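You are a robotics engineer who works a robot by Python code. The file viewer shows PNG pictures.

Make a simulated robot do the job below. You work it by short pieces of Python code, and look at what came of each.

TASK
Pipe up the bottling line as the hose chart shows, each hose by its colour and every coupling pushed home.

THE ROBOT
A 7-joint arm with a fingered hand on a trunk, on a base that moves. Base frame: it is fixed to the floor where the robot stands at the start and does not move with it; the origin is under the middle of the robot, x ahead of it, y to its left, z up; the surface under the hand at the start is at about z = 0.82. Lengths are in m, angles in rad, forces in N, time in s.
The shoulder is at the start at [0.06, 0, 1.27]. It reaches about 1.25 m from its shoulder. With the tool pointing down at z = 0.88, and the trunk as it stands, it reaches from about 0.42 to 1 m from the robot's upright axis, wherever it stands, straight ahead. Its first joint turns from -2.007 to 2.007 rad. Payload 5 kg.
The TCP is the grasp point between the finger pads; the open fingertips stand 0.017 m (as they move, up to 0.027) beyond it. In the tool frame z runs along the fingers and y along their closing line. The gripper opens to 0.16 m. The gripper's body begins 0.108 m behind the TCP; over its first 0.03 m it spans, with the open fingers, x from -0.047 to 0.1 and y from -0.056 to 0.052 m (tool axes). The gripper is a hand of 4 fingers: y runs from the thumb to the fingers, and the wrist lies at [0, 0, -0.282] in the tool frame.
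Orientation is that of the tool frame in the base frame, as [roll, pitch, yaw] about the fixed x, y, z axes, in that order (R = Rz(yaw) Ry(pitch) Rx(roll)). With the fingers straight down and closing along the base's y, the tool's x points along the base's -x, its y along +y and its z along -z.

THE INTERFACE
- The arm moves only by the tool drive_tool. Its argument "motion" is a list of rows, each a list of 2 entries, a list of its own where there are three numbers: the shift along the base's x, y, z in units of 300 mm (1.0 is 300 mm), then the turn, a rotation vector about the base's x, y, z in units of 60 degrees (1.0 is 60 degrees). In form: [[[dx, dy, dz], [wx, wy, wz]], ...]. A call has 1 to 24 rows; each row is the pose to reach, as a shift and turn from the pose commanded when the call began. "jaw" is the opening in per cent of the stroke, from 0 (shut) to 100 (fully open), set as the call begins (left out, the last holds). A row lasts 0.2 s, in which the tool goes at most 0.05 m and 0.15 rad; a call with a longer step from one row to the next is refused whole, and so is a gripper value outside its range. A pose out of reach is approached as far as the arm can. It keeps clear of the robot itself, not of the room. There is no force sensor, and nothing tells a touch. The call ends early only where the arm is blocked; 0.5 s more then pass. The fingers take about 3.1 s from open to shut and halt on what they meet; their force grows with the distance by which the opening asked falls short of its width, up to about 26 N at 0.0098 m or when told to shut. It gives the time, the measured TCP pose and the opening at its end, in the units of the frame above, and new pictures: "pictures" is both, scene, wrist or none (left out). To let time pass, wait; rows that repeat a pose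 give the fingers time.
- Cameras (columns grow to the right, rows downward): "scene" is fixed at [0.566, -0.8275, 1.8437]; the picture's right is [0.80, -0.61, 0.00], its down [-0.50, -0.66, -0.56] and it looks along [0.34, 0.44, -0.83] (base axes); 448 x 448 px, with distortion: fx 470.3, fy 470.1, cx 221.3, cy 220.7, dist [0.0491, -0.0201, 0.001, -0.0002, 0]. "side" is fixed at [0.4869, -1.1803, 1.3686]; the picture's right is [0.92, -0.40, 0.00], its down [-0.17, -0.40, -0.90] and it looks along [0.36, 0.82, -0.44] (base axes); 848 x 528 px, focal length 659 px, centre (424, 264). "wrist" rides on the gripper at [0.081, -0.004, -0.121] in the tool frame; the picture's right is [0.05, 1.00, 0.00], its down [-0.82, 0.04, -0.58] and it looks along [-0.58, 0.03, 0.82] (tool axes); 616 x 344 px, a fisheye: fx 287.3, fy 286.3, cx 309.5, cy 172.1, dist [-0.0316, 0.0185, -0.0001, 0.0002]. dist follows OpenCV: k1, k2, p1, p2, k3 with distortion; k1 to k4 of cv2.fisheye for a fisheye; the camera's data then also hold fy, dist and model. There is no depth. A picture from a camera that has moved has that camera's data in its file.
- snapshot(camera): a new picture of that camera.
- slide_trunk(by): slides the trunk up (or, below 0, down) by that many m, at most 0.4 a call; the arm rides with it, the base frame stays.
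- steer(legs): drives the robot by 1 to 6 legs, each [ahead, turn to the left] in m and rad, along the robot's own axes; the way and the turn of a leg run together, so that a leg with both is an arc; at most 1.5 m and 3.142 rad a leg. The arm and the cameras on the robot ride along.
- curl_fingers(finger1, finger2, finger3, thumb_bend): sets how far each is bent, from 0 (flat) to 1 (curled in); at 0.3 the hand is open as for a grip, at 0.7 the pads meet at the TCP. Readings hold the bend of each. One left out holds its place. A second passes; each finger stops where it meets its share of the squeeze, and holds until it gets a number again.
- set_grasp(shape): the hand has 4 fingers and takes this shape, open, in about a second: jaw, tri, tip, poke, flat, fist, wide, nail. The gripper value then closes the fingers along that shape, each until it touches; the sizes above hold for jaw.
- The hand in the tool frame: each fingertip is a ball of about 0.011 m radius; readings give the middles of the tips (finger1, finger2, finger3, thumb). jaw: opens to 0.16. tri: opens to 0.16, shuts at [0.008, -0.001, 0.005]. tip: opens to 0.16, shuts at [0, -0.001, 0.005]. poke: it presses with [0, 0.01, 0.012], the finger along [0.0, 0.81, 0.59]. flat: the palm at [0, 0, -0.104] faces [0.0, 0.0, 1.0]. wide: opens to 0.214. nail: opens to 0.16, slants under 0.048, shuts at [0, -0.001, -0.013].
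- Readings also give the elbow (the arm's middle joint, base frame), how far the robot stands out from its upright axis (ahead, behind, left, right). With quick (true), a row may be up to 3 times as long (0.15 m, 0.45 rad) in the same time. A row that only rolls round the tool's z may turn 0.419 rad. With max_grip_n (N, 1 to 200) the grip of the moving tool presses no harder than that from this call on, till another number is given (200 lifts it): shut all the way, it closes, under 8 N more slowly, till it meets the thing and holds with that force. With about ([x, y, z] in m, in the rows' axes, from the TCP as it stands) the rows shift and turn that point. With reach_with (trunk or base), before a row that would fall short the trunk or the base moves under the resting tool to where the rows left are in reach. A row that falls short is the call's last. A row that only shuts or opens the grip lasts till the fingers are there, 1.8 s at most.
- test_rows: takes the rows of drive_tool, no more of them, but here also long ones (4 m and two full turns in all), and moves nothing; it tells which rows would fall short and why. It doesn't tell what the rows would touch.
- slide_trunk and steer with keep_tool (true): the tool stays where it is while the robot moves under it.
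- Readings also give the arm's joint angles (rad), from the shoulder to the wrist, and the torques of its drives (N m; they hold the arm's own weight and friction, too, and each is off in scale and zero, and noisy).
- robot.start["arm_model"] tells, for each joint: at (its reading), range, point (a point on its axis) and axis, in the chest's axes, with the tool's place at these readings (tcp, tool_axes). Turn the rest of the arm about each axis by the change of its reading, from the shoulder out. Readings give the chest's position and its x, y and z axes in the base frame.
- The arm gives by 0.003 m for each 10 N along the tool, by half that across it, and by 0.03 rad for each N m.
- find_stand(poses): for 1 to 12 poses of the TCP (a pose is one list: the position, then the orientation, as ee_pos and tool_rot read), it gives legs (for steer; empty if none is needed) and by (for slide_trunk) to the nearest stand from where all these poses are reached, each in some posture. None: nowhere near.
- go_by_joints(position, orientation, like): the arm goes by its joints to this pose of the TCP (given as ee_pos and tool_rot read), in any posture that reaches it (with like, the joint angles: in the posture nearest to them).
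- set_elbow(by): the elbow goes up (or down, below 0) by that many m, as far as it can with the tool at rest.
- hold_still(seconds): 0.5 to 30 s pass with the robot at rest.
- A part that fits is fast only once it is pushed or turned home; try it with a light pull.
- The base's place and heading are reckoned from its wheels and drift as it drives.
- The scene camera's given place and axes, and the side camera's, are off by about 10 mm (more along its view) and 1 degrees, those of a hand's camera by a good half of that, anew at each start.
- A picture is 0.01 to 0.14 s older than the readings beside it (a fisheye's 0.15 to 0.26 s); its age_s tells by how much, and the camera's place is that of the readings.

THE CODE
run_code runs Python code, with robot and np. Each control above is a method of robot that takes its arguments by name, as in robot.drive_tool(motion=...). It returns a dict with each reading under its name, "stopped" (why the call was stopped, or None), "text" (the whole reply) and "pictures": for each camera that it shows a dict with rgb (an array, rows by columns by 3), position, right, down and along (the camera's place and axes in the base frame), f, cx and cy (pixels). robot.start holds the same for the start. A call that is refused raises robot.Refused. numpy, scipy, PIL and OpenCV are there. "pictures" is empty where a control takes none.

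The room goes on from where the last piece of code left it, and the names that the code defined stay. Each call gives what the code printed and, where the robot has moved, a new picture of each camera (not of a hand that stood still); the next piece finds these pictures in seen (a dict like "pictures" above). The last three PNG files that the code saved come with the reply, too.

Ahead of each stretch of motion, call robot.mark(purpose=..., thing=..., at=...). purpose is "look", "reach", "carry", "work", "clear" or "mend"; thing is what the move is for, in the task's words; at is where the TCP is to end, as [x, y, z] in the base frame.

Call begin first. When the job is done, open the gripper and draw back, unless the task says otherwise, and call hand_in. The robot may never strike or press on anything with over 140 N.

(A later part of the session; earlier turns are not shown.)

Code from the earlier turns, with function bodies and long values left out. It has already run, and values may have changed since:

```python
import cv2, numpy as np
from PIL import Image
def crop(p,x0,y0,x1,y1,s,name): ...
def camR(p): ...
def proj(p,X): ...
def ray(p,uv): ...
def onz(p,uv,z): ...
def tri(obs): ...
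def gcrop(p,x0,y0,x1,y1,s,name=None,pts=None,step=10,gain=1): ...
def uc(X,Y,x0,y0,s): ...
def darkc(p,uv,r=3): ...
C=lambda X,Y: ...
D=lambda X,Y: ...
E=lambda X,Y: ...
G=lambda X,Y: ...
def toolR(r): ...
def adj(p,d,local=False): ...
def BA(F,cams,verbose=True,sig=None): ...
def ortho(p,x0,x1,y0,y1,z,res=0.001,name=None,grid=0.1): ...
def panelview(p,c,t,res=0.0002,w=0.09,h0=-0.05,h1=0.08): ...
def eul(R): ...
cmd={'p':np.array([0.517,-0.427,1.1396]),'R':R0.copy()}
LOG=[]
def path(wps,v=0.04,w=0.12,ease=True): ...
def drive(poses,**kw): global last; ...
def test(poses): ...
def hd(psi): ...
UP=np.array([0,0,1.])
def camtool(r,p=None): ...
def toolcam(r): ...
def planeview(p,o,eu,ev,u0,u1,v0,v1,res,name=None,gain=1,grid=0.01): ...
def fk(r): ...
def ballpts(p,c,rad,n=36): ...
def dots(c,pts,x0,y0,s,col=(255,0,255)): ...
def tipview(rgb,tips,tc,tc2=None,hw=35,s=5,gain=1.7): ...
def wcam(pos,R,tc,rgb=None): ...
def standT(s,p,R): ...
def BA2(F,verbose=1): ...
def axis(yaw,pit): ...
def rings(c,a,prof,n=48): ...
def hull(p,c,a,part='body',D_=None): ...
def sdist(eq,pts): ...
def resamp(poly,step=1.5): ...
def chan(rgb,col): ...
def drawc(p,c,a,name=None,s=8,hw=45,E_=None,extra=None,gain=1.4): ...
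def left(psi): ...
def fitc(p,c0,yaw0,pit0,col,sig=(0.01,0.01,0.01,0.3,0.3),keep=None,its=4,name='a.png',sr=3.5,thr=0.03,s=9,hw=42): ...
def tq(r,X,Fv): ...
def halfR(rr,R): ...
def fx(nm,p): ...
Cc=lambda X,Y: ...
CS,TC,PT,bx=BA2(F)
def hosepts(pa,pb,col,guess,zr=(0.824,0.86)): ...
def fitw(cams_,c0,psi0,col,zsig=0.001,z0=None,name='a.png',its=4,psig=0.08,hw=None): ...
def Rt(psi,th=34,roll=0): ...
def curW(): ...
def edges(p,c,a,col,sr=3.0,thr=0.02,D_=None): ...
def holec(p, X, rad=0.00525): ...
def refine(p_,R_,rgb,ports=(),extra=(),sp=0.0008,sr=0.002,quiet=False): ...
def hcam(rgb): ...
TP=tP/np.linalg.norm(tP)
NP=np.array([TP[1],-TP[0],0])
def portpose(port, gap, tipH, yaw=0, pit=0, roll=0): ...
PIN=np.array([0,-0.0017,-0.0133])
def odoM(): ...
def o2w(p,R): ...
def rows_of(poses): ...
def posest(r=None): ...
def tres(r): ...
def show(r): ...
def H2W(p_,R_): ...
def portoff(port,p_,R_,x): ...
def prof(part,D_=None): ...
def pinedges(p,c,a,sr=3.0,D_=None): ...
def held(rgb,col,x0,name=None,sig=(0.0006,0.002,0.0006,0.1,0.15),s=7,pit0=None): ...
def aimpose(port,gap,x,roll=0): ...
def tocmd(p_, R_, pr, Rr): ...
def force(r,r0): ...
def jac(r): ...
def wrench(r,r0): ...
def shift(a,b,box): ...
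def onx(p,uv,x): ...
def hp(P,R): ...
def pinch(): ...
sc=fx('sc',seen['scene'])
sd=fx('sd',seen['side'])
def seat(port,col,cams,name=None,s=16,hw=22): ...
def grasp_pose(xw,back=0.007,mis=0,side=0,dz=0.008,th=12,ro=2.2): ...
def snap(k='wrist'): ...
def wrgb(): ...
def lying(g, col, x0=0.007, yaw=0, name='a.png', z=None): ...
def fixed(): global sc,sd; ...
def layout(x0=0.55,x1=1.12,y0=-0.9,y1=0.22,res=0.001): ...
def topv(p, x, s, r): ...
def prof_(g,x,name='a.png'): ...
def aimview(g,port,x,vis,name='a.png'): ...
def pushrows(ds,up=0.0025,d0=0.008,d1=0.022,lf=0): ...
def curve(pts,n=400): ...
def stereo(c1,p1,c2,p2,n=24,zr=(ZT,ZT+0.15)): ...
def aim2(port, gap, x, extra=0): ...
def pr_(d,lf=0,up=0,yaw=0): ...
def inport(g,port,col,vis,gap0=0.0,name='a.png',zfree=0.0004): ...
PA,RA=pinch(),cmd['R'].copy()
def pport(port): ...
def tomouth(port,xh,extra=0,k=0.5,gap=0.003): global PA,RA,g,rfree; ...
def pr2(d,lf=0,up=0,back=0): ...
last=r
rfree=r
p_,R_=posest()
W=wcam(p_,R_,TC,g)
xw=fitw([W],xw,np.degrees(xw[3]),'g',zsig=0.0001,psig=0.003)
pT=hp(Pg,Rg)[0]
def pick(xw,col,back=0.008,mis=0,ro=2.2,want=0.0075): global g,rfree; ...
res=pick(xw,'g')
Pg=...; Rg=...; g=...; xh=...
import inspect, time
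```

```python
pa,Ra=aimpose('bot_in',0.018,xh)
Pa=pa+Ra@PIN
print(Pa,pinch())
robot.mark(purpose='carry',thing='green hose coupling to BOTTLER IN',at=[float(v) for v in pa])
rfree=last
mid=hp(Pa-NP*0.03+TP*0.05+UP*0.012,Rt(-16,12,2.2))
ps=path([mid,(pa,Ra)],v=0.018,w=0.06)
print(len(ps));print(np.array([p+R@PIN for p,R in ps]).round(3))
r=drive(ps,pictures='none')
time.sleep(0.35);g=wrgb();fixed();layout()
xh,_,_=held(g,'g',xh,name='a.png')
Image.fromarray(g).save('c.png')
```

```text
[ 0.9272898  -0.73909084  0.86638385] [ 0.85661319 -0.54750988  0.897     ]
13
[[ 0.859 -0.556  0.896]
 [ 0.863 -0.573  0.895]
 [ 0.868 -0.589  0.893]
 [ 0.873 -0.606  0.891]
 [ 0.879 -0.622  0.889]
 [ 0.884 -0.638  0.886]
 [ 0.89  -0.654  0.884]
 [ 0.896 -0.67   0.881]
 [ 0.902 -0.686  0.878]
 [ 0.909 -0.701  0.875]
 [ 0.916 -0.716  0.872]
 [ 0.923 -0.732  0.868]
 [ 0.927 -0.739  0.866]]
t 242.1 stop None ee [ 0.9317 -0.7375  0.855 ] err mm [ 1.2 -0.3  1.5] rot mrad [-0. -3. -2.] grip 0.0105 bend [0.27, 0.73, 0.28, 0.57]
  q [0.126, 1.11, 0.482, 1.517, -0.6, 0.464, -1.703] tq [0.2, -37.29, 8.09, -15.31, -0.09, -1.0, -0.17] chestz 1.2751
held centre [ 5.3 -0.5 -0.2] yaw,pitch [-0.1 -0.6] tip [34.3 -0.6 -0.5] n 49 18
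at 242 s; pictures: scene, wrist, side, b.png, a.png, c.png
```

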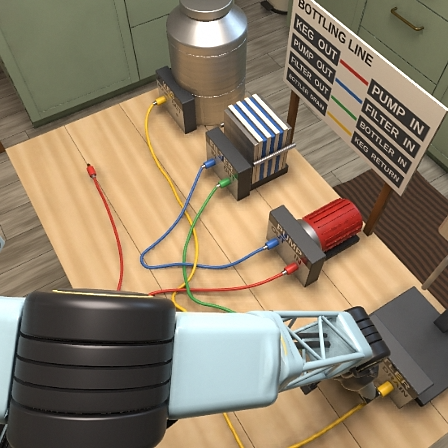

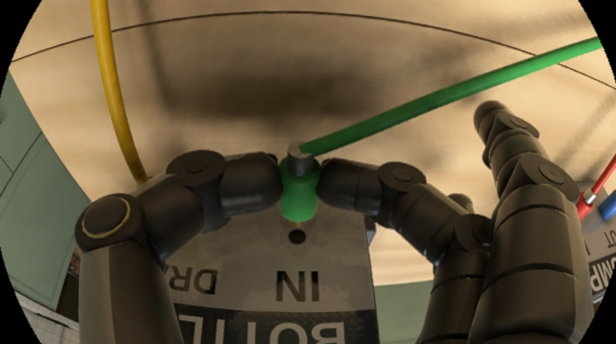

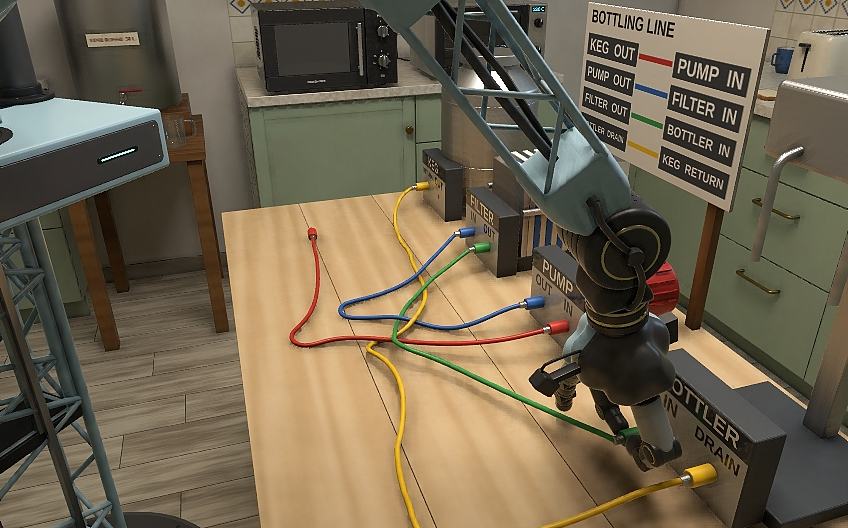

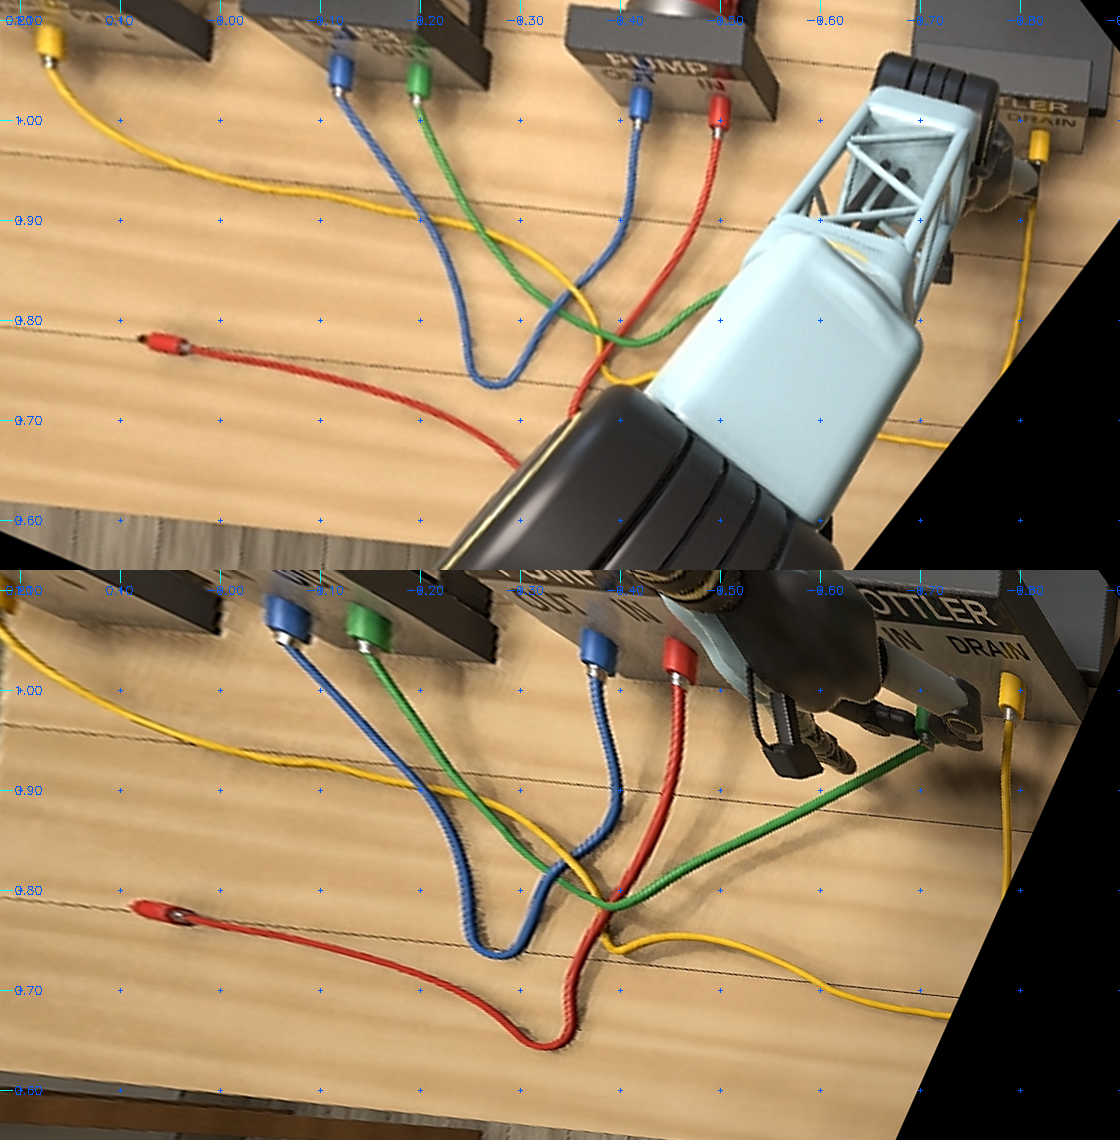

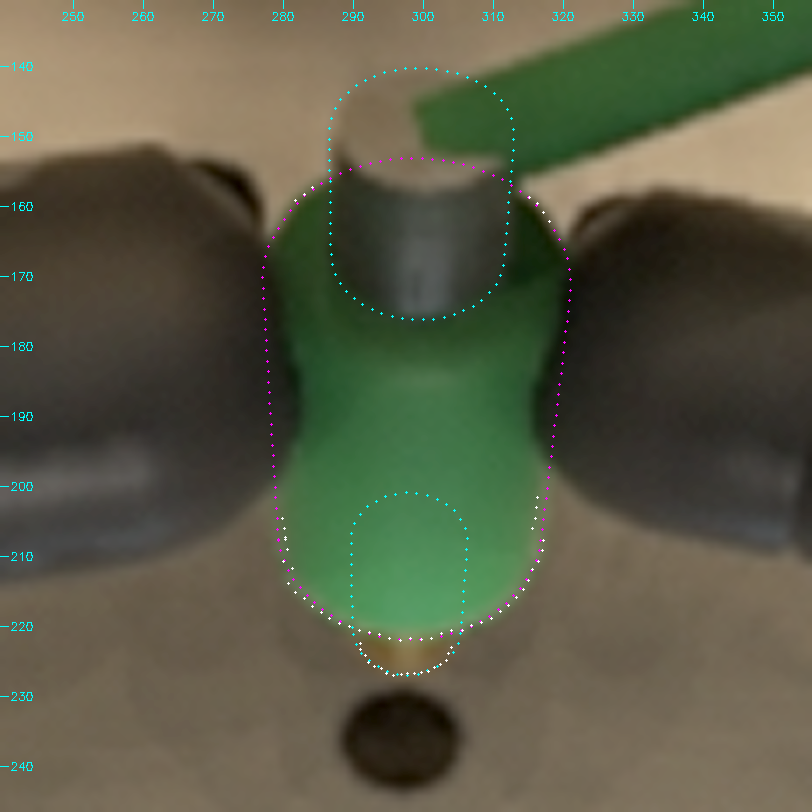

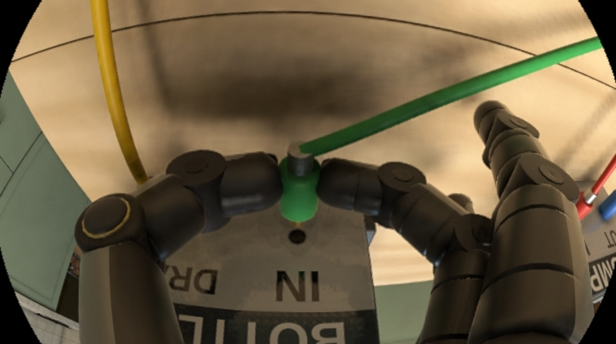

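```python
p_,R_=posest();pr,Rr=refine(p_,R_,g,['bot_in']);vis=pr-p_
portoff('bot_in',pr,R_,xh)
if np.linalg.norm(vis)<0.003:
    tomouth('bot_in',xh)
```

```text
bot_in seen off mm (left,up) -0.2 0.5 dia 10.0
pose corr [-0.2  0.2 -0.3 -0.   0.1  0.1] res [ 0.1 -0.1]
tip - port: in -17.1 left 0.2 up 1.5 mm; axis yaw -0.1 pitch 0.6
t 243.2 stop None ee [ 0.9444 -0.7389  0.8524] err mm [-0.5  0.2 -0.7] rot mrad [ 3. -5. -5.] grip 0.0106 bend [0.27, 0.73, 0.28, 0.57]
  q [0.113, 1.133, 0.489, 1.47, -0.593, 0.497, -1.709] tq [0.26, -38.43, 7.71, -16.37, -0.19, -0.91, -0.11] chestz 1.2751
tip - port: in -4.2 left 0.1 up -1.3 mm; axis yaw -0.2 pitch 0.2
at 243 s; pictures: scene, wrist, side, a.png
```

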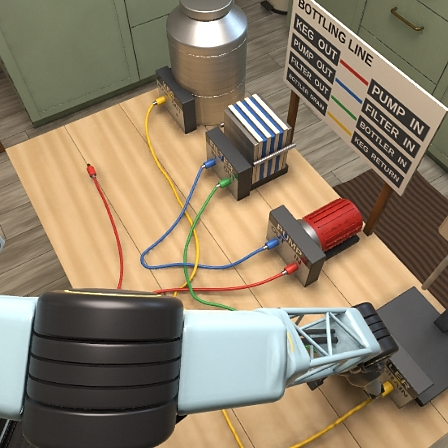

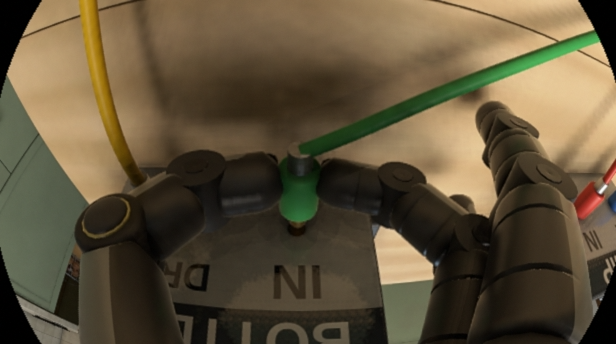

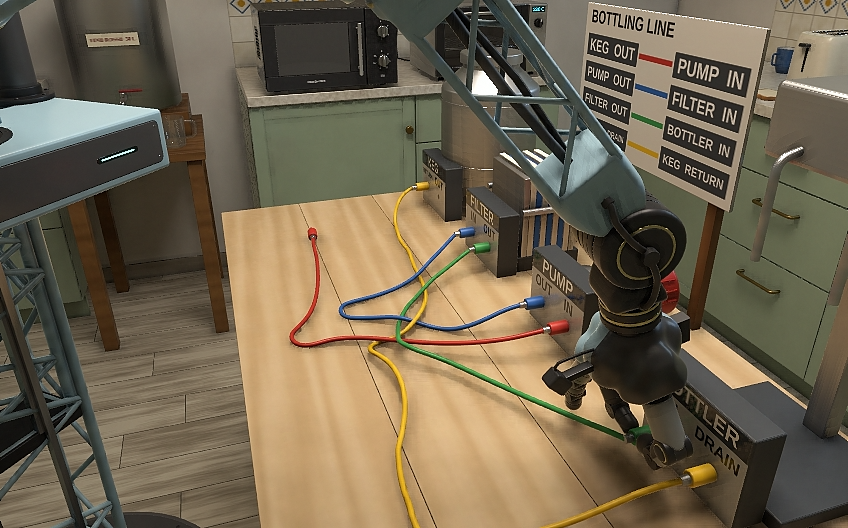

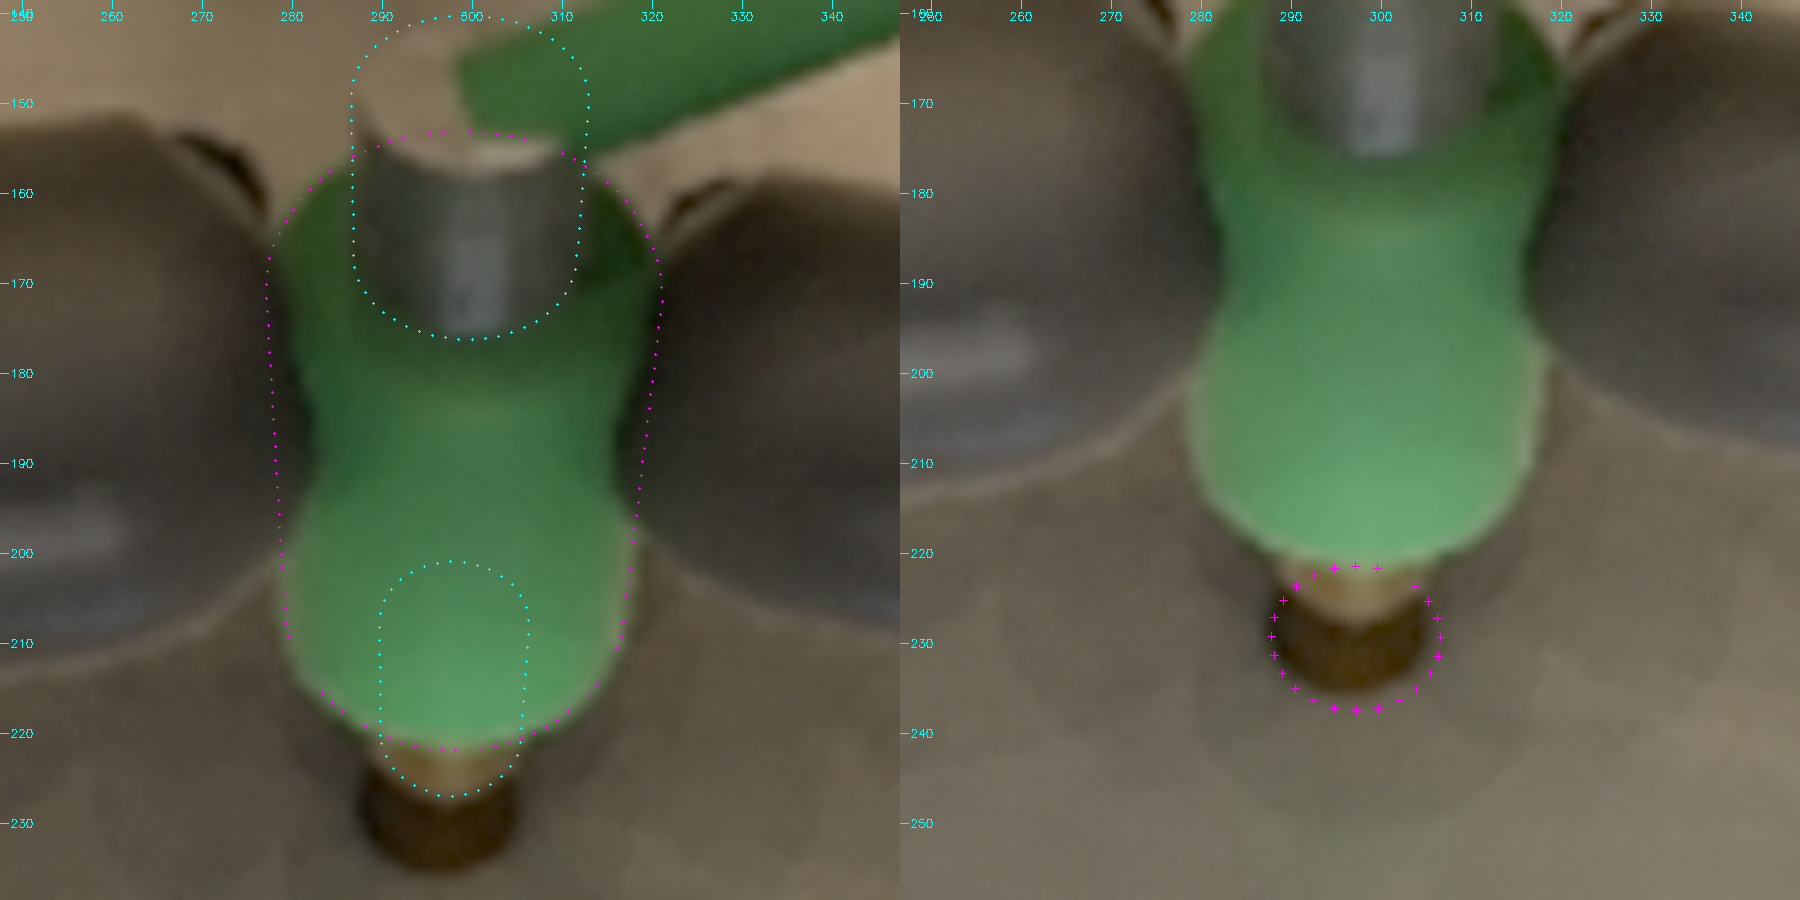

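```python
robot.mark(purpose='work',thing='green coupling into BOTTLER IN',at=[float(v) for v in pr_(0.0235,0.0006,0.0028)[0]])
r=drive([pr_(0.004,-0.0002,0.0004),pr_(0.008,0.0,0.001),pr_(0.012,0.0003,0.0016),pr_(0.016,0.0005,0.0023),pr_(0.0195,0.0006,0.0028)],pictures='none')
F=force(r,rfree);p_,R_=posest();o,a=portoff('bot_in',p_+vis,R_,xh)
time.sleep(0.3);g=wrgb();inport(g,'bot_in','g',vis,0.003)
```

```text
t 244.7 stop None ee [ 0.9605 -0.7422  0.8556] err mm [-3.9 -1.7 -0.3] rot mrad [ 3. -3. -9.] grip 0.0102 bend [0.27, 0.73, 0.27, 0.57]
  q [0.098, 1.147, 0.497, 1.424, -0.586, 0.527, -1.71] tq [-3.67, -40.5, 12.29, -23.41, 0.02, -4.76, -0.1] chestz 1.2744
force on hand N: in -15.6 left 1.9 up 4.0
tip - port: in 12.2 left -1.6 up 1.8 mm; axis yaw -0.3 pitch 0.1
gap -0.5 left -1.1 up 0.2 yaw -0.7 pit 0.2 | centre from pinch (in,left,up) [ 8.  -0.2 -1.8] 82
at 245 s; pictures: scene, wrist, side, a.png
```

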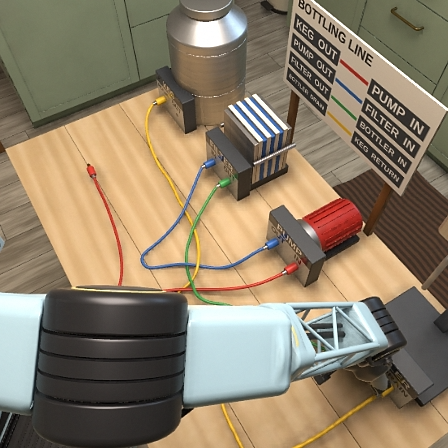

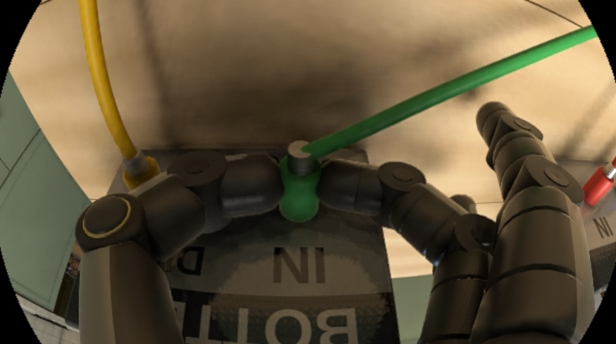

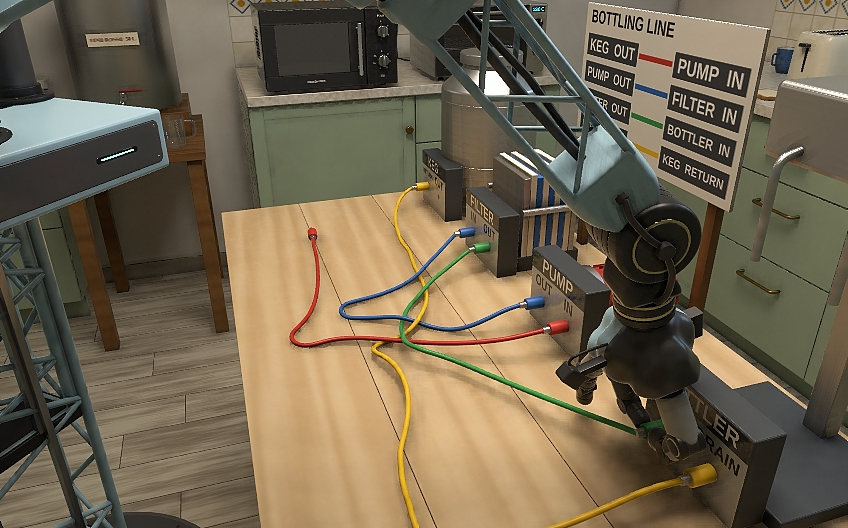

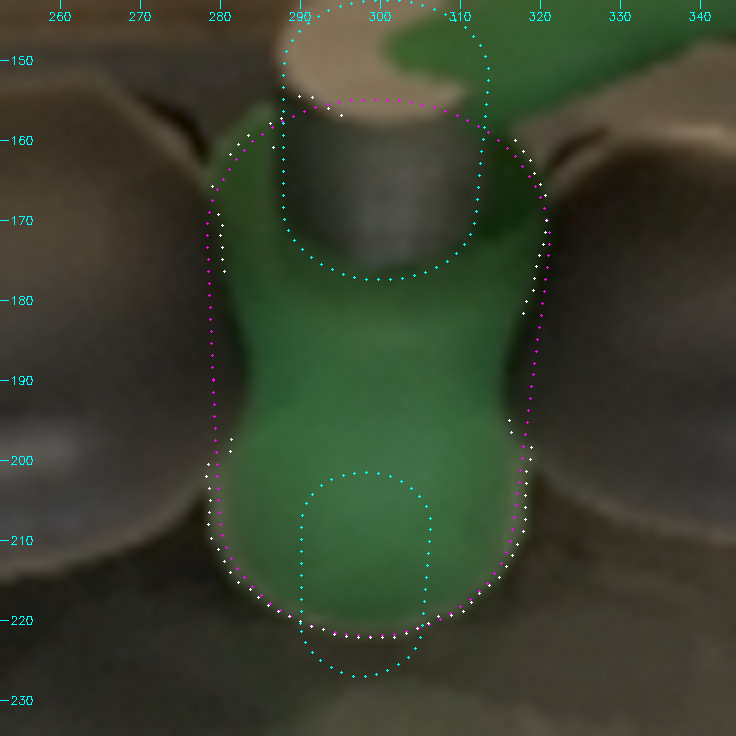

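```python
r=drive([pr_(0.0218,0.0012,0.0025),pr_(0.0235,0.0014,0.0025)],pictures='none')
F=force(r,rfree);p_,R_=posest();o,a=portoff('bot_in',p_+vis,R_,xh)
time.sleep(0.3);g=wrgb();inport(g,'bot_in','g',vis,0.0);fixed();seat('bot_in','g',[sd],'b.png');
```

```text
t 245.1 stop None ee [ 0.9615 -0.7422  0.8553] err mm [-6.9 -2.1 -0.3] rot mrad [ 3. -5. -9.] grip 0.0102 bend [0.27, 0.73, 0.27, 0.57]
  q [0.096, 1.152, 0.497, 1.415, -0.586, 0.532, -1.71] tq [-5.17, -40.77, 13.72, -25.47, 0.3, -6.73, -0.12] chestz 1.2745
force on hand N: in -23.3 left 2.8 up 7.1
tip - port: in 13.2 left -1.5 up 1.6 mm; axis yaw -0.3 pitch 0.2
gap -0.2 left -1.2 up 0.3 yaw -0.3 pit 0.4 | centre from pinch (in,left,up) [ 6.7 -0.4 -1.3] 87
at 245 s; pictures: scene, wrist, side, a.png, b.png
```

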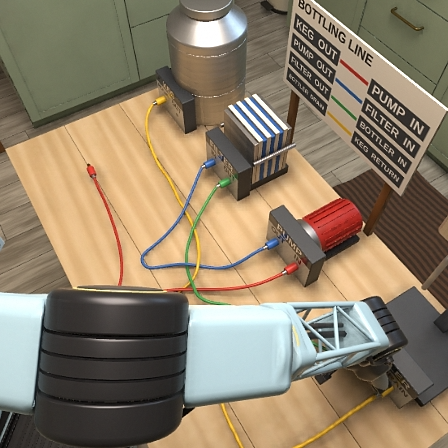

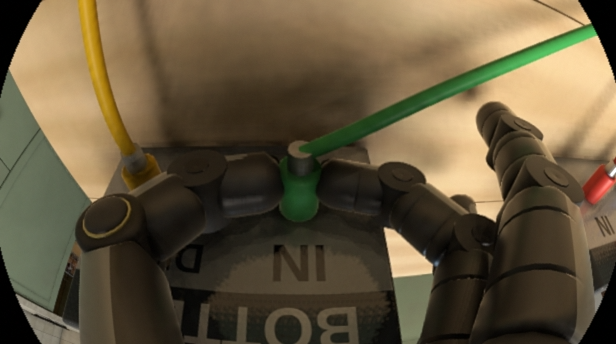

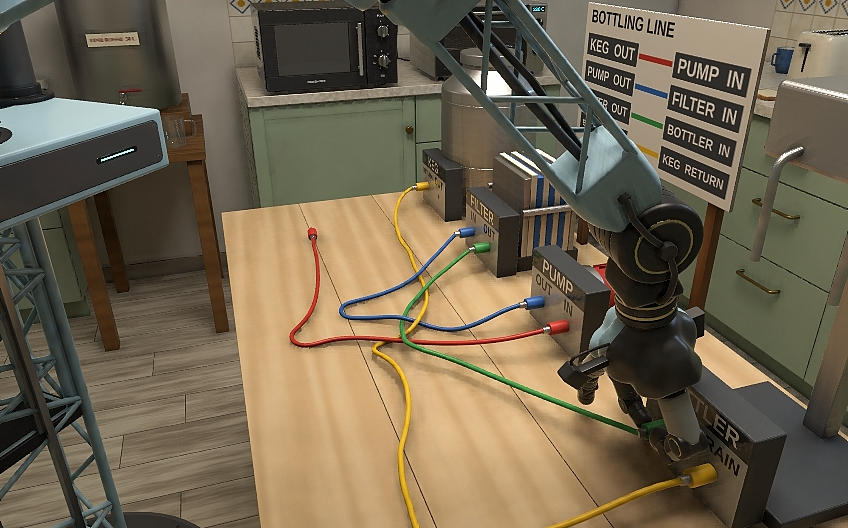

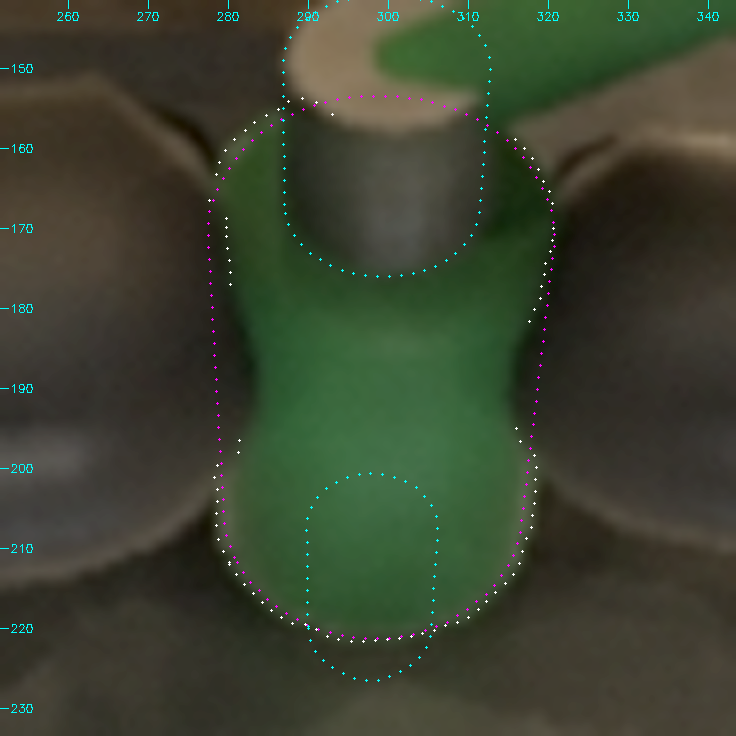

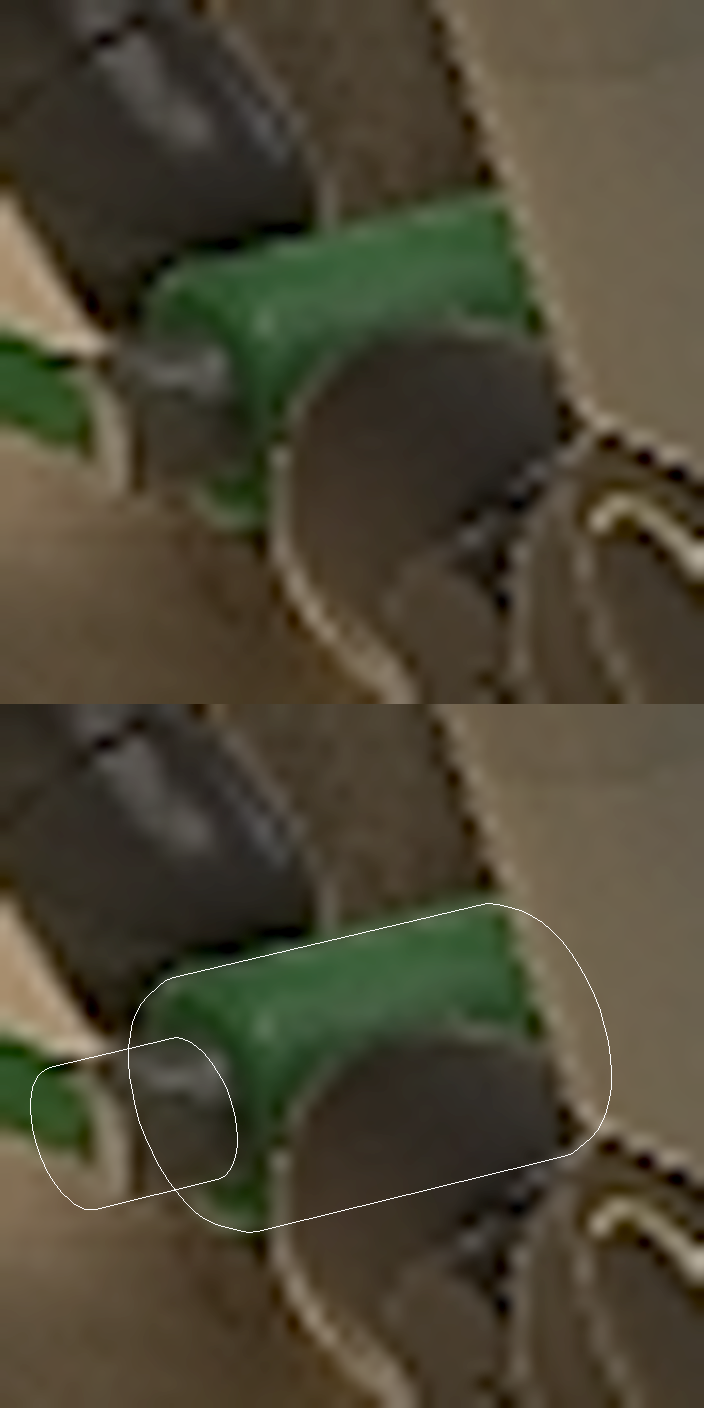

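```python
r=drive([pr_(0.018,0.0005,0.002),pr_(0.013,-0.0003,0.0015)],pictures='none')
F=force(r,rfree);p_,R_=posest();o,a=portoff('bot_in',p_+vis,R_,xh)
time.sleep(0.3);g=wrgb();inport(g,'bot_in','g',vis,0.0);fixed();seat('bot_in','g',[sd],'b.png');
```

```text
t 246.0 stop None ee [ 0.9609 -0.7405  0.8553] err mm [3.1 0.2 0.7] rot mrad [ 2. -6. -6.] grip 0.0101 bend [0.27, 0.73, 0.27, 0.57]
  q [0.099, 1.147, 0.497, 1.428, -0.588, 0.524, -1.712] tq [0.71, -35.89, 7.78, -12.72, 0.05, 1.26, -0.12] chestz 1.2758
force on hand N: in 7.6 left -3.7 up -0.8
tip - port: in 12.4 left 0.2 up 1.6 mm; axis yaw -0.2 pitch 0.2
gap -0.0 left -0.0 up 0.3 yaw 1.4 pit 0.3 | centre from pinch (in,left,up) [ 7.4 -0.8 -1.3] 77
at 246 s; pictures: scene, wrist, side, a.png, b.png
```

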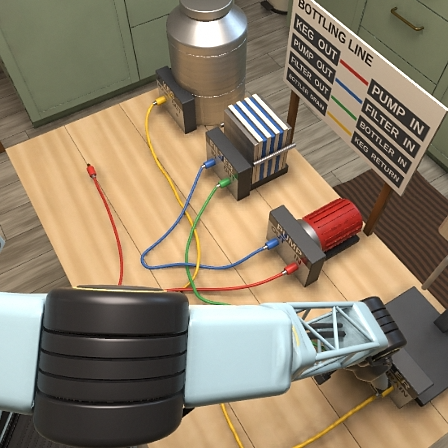

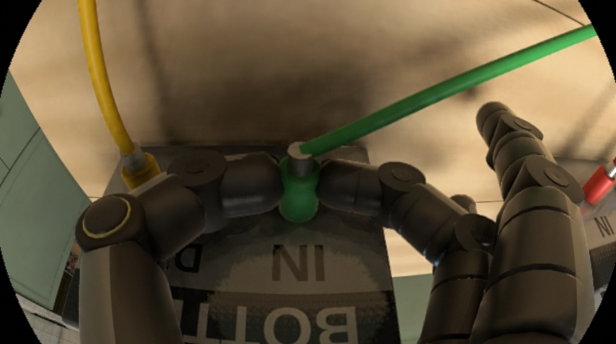

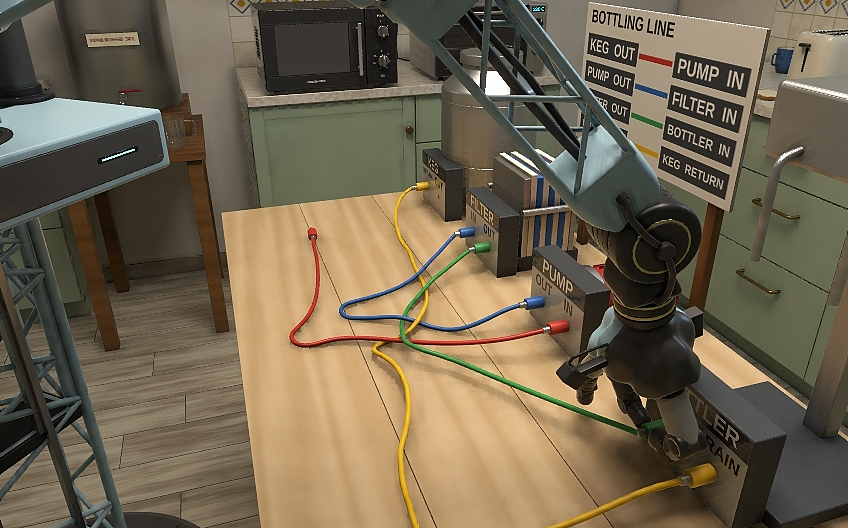

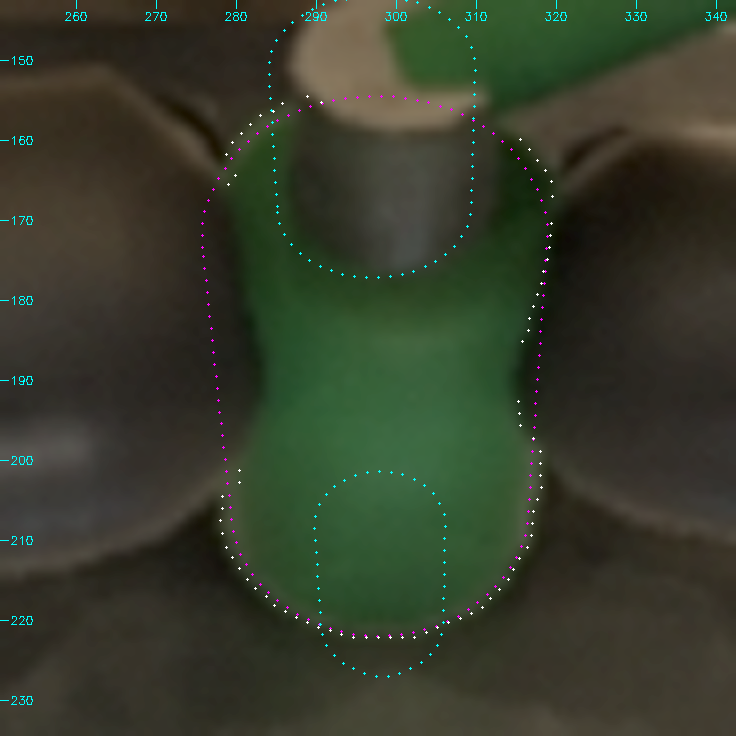

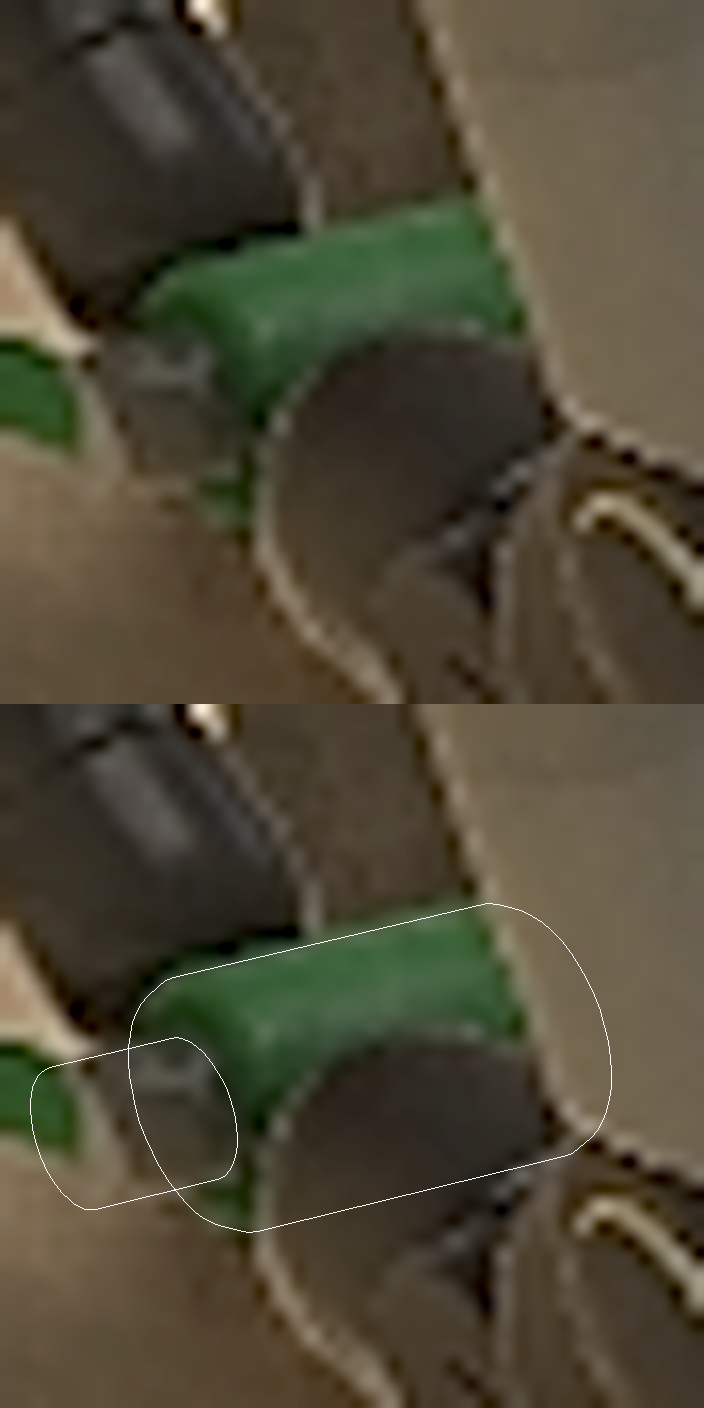

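```python
xw=fitw([sc,sd],(0.777,0.058),83,'r',zsig=0.0001,psig=0.003)
print(xw)
print({k:v for k,v in last.items() if k not in('text','pictures')})
```

```text
centre [0.7751 0.0461 0.832 ] yaw,pitch [77.5  0. ] [19, 23]
[0.77512259 0.0461223  0.83198476 1.35254856 0.00012088]
{'stopped': None, 't': 246.0, 'ee_pos': [0.958, -0.7449, 0.8553], 'tool_rot': [3.099, 0.226, 3.021], 'grip_width': 0.0101, 'shape': 'nail', 'bend': [0.27, 0.73, 0.27, 0.57], 'fingertips': [[0.0295, 0.0939, 0.0054], [0.0002, 0.0147, -0.0122], [-0.0296, 0.094, 0.0055], [-0.0005, -0.0204, -0.0141]], 'joint angles': [0.099, 1.147, 0.497, 1.428, -0.588, 0.524, -1.712], 'joint torques': [0.71, -35.89, 7.78, -12.72, 0.05, 1.26, -0.12], 'elbow': [0.5675, -0.6636, 1.4477], "joints allow a turn about the tool's z of": [5.934, -1.571], 'trunk travel left (down, up)': [-0.629, 0.361], 'robot x, y, heading': [0.2258, -0.2534, -0.835], 'stands out': [0.915, 0.31, 0.35, 0.35], 'chest position': [0.2302, -0.2529, 1.2758], 'chest axes': [[0.6687, -0.7435, -0.0003], [0.7435, 0.6687, -0.0003], [0.0004, -0.0001, 1.0]]}
at 246 s; pictures: a.png
```

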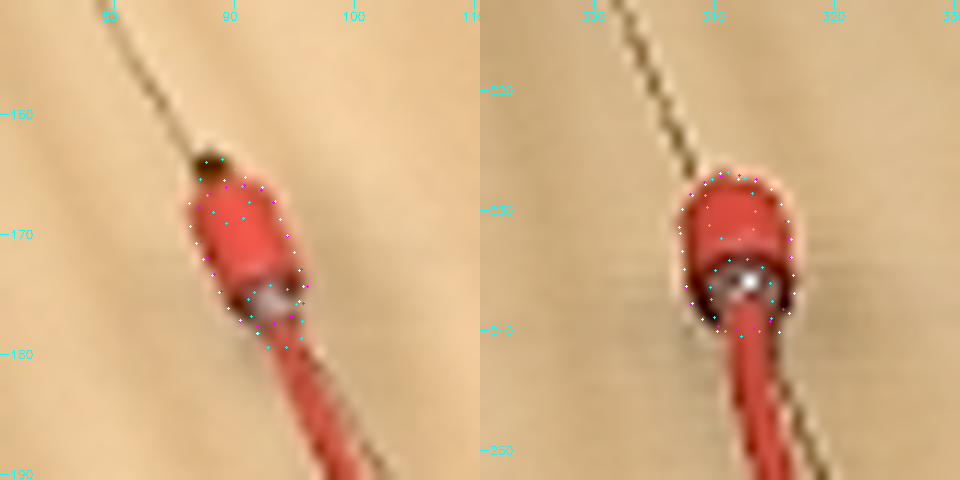

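```python
Pg,Rg=grasp_pose(xw,0.008,12,0)
n0=pr_(0.0162,0.0,0.002);P0=n0[0]+n0[1]@PIN
w1=hp(P0-NP*0.008+UP*0.03,RA);w2=hp(P0-NP*0.05+UP*0.085+TP*0.03,Rt(0,12,2.2))
w3=hp([0.83,-0.35,0.97],Rt(42,12,2.2));w4=hp(Pg+UP*0.085-hd(85)*0.04,Rt(84,12,2.2));w5=hp(Pg+UP*0.042,Rg)
print(robot.test_rows(motion=rows_of([w1,w2,w3,w4,w5,hp(Pg,Rg)]))['text'])
```

```text
every row is in reach
fingertips at the last pose, as now bent (base frame): [[0.677, 0.01, 0.811], [0.757, 0.035, 0.831], [0.678, 0.069, 0.823], [0.792, 0.034, 0.831]]
at 246 s; pictures: scene, wrist, side
```

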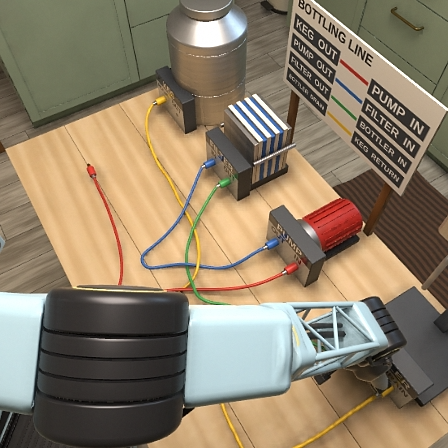

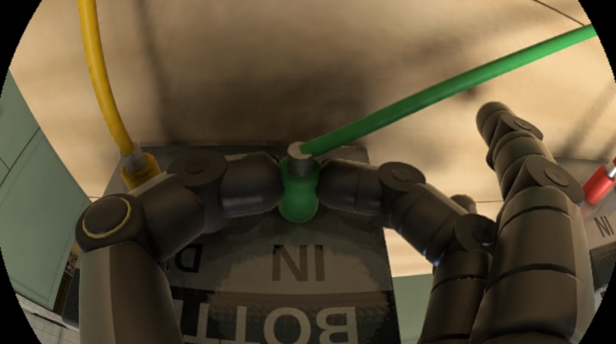

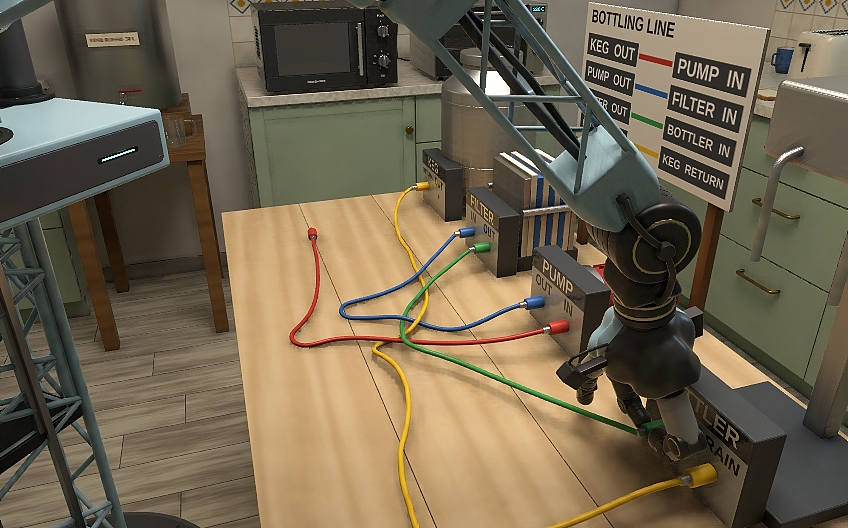

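```python
for p,R,r in LOG[-42:]:
    Rr_=toolR(r);f=np.array(r['fingertips'])@Rr_.T+np.array(r['ee_pos'])
    print(r['t'],(p+R@PIN).round(3),r['shape'],r['grip_width'],r['bend'],f[:,2].round(3))
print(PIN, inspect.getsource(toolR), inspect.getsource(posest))
```

```text
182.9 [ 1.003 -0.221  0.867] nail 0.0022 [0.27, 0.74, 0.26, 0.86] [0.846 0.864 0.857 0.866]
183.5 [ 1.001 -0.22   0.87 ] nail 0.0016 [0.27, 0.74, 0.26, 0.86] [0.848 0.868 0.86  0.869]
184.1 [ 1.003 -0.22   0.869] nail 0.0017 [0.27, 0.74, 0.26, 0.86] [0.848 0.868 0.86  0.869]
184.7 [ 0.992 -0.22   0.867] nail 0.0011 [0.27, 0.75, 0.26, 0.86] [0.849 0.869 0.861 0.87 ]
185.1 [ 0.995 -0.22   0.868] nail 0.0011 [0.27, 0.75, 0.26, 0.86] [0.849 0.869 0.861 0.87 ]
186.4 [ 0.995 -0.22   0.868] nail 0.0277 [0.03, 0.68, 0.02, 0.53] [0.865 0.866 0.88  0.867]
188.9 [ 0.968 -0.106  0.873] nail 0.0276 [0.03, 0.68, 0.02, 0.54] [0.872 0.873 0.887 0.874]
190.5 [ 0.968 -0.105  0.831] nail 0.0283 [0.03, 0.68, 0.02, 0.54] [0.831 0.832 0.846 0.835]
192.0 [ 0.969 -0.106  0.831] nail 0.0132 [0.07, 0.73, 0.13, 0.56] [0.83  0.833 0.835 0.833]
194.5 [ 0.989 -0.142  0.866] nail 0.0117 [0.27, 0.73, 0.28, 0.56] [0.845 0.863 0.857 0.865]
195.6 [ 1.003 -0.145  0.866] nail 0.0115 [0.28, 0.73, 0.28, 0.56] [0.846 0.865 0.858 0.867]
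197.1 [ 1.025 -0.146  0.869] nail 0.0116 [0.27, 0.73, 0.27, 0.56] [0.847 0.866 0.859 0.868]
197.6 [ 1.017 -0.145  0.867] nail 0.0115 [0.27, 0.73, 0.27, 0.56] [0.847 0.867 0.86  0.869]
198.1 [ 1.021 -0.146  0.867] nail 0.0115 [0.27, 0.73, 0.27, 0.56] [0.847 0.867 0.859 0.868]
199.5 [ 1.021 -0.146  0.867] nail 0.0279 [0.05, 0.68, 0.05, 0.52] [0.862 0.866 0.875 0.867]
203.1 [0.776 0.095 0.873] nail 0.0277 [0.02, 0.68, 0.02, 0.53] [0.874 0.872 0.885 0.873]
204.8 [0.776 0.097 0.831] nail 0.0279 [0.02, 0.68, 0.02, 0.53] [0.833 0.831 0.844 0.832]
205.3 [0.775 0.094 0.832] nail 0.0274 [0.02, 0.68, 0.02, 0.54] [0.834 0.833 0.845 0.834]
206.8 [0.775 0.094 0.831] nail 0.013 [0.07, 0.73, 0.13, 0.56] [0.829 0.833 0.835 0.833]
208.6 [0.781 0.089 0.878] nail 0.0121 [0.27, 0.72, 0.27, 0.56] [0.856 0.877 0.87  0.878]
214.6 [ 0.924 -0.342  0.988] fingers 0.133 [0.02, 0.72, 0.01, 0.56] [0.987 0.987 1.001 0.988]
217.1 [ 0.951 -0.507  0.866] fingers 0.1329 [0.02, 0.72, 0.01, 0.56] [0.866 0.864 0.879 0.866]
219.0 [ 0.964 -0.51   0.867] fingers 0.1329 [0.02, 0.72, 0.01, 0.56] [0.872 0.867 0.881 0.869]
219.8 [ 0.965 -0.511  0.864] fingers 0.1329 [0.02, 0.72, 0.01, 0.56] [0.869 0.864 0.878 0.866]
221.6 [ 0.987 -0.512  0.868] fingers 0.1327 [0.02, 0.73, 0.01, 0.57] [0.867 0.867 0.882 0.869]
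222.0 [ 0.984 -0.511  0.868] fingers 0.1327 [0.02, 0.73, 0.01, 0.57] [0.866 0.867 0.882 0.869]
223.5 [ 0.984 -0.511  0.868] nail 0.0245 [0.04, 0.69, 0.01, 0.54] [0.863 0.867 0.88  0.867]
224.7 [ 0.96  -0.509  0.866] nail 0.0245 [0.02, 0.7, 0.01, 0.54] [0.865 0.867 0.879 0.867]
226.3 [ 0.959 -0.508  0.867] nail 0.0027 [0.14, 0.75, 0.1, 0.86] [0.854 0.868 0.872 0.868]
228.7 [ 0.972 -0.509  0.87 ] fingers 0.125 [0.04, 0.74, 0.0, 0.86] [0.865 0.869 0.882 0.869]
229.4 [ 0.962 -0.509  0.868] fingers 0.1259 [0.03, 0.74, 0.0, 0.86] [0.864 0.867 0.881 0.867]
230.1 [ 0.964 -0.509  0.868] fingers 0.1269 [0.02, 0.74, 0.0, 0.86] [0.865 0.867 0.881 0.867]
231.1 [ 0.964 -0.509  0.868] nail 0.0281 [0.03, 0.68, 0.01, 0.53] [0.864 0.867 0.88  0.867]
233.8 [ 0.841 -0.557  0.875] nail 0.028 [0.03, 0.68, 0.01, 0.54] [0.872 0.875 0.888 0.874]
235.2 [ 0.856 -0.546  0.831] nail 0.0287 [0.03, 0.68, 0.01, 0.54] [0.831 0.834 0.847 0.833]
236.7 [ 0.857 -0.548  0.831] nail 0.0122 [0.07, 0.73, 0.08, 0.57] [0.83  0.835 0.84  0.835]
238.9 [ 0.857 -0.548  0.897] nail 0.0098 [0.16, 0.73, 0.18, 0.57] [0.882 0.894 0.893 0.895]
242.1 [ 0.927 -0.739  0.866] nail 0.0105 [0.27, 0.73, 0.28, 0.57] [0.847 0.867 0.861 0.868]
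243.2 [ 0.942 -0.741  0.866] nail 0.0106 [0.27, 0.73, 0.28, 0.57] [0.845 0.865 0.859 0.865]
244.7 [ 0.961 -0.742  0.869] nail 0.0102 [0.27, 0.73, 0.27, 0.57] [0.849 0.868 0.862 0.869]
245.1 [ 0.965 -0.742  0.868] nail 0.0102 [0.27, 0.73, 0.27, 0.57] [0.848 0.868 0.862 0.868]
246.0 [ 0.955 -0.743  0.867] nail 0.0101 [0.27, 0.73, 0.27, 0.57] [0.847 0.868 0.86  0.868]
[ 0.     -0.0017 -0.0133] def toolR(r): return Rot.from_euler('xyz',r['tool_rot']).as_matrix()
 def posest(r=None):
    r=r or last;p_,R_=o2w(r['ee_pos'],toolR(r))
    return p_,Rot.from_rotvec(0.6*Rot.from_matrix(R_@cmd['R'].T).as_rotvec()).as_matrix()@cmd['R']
at 246 s; pictures: none, as the robot has not moved
```

```python
robot.mark(purpose='clear',thing='green coupling in BOTTLER IN',at=[float(v) for v in w2[0]])
r=drive([n0]*4,jaw=17,pictures='none')
if r['grip_width']>0.022:
    ps=path([w1,w2,w3,w4,w5],v=0.045,w=0.13)
    k=int(np.argmin([np.linalg.norm(p-w2[0]) for p,R in ps]))
    print(len(ps),k)
    robot.mark(purpose='reach',thing='red hose coupling',at=[float(v) for v in w5[0]])
    r=drive(ps,pictures='none')
    time.sleep(0.35);g=wrgb();fixed()
    W=wcam(*posest(),TC,g)
    xw=fitw([W],xw[:2],np.degrees(xw[3]),'r',zsig=0.0001,psig=0.003)
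    seat('bot_in','g',[sd,sc],'b.png')
```

```text
t 247.3 stop None ee [ 0.9618 -0.7384  0.8547] err mm [ 0.8  2.4 -0.4] rot mrad [ 1. -1. -1.] grip 0.0274 bend [0.09, 0.68, 0.08, 0.52]
  q [0.094, 1.15, 0.496, 1.419, -0.588, 0.534, -1.714] tq [-0.32, -37.88, 8.35, -15.53, -0.15, -0.52, -0.01] chestz 1.2757
22 2
t 252.3 stop None ee [0.77   0.0367 0.8583] err mm [-1.2 -4.4 -1.8] rot mrad [-1.  1. -3.] grip 0.0274 bend [0.02, 0.68, 0.01, 0.53]
  q [-0.806, 1.011, 0.642, 1.99, -1.016, 0.38, -1.81] tq [-0.55, -30.46, 9.07, -7.47, -0.16, -0.46, 0.0] chestz 1.2735
centre [0.7755 0.0489 0.832 ] yaw,pitch [78.6  0. ] [87]
at 252 s; pictures: scene, wrist, side, a.png, b.png
```

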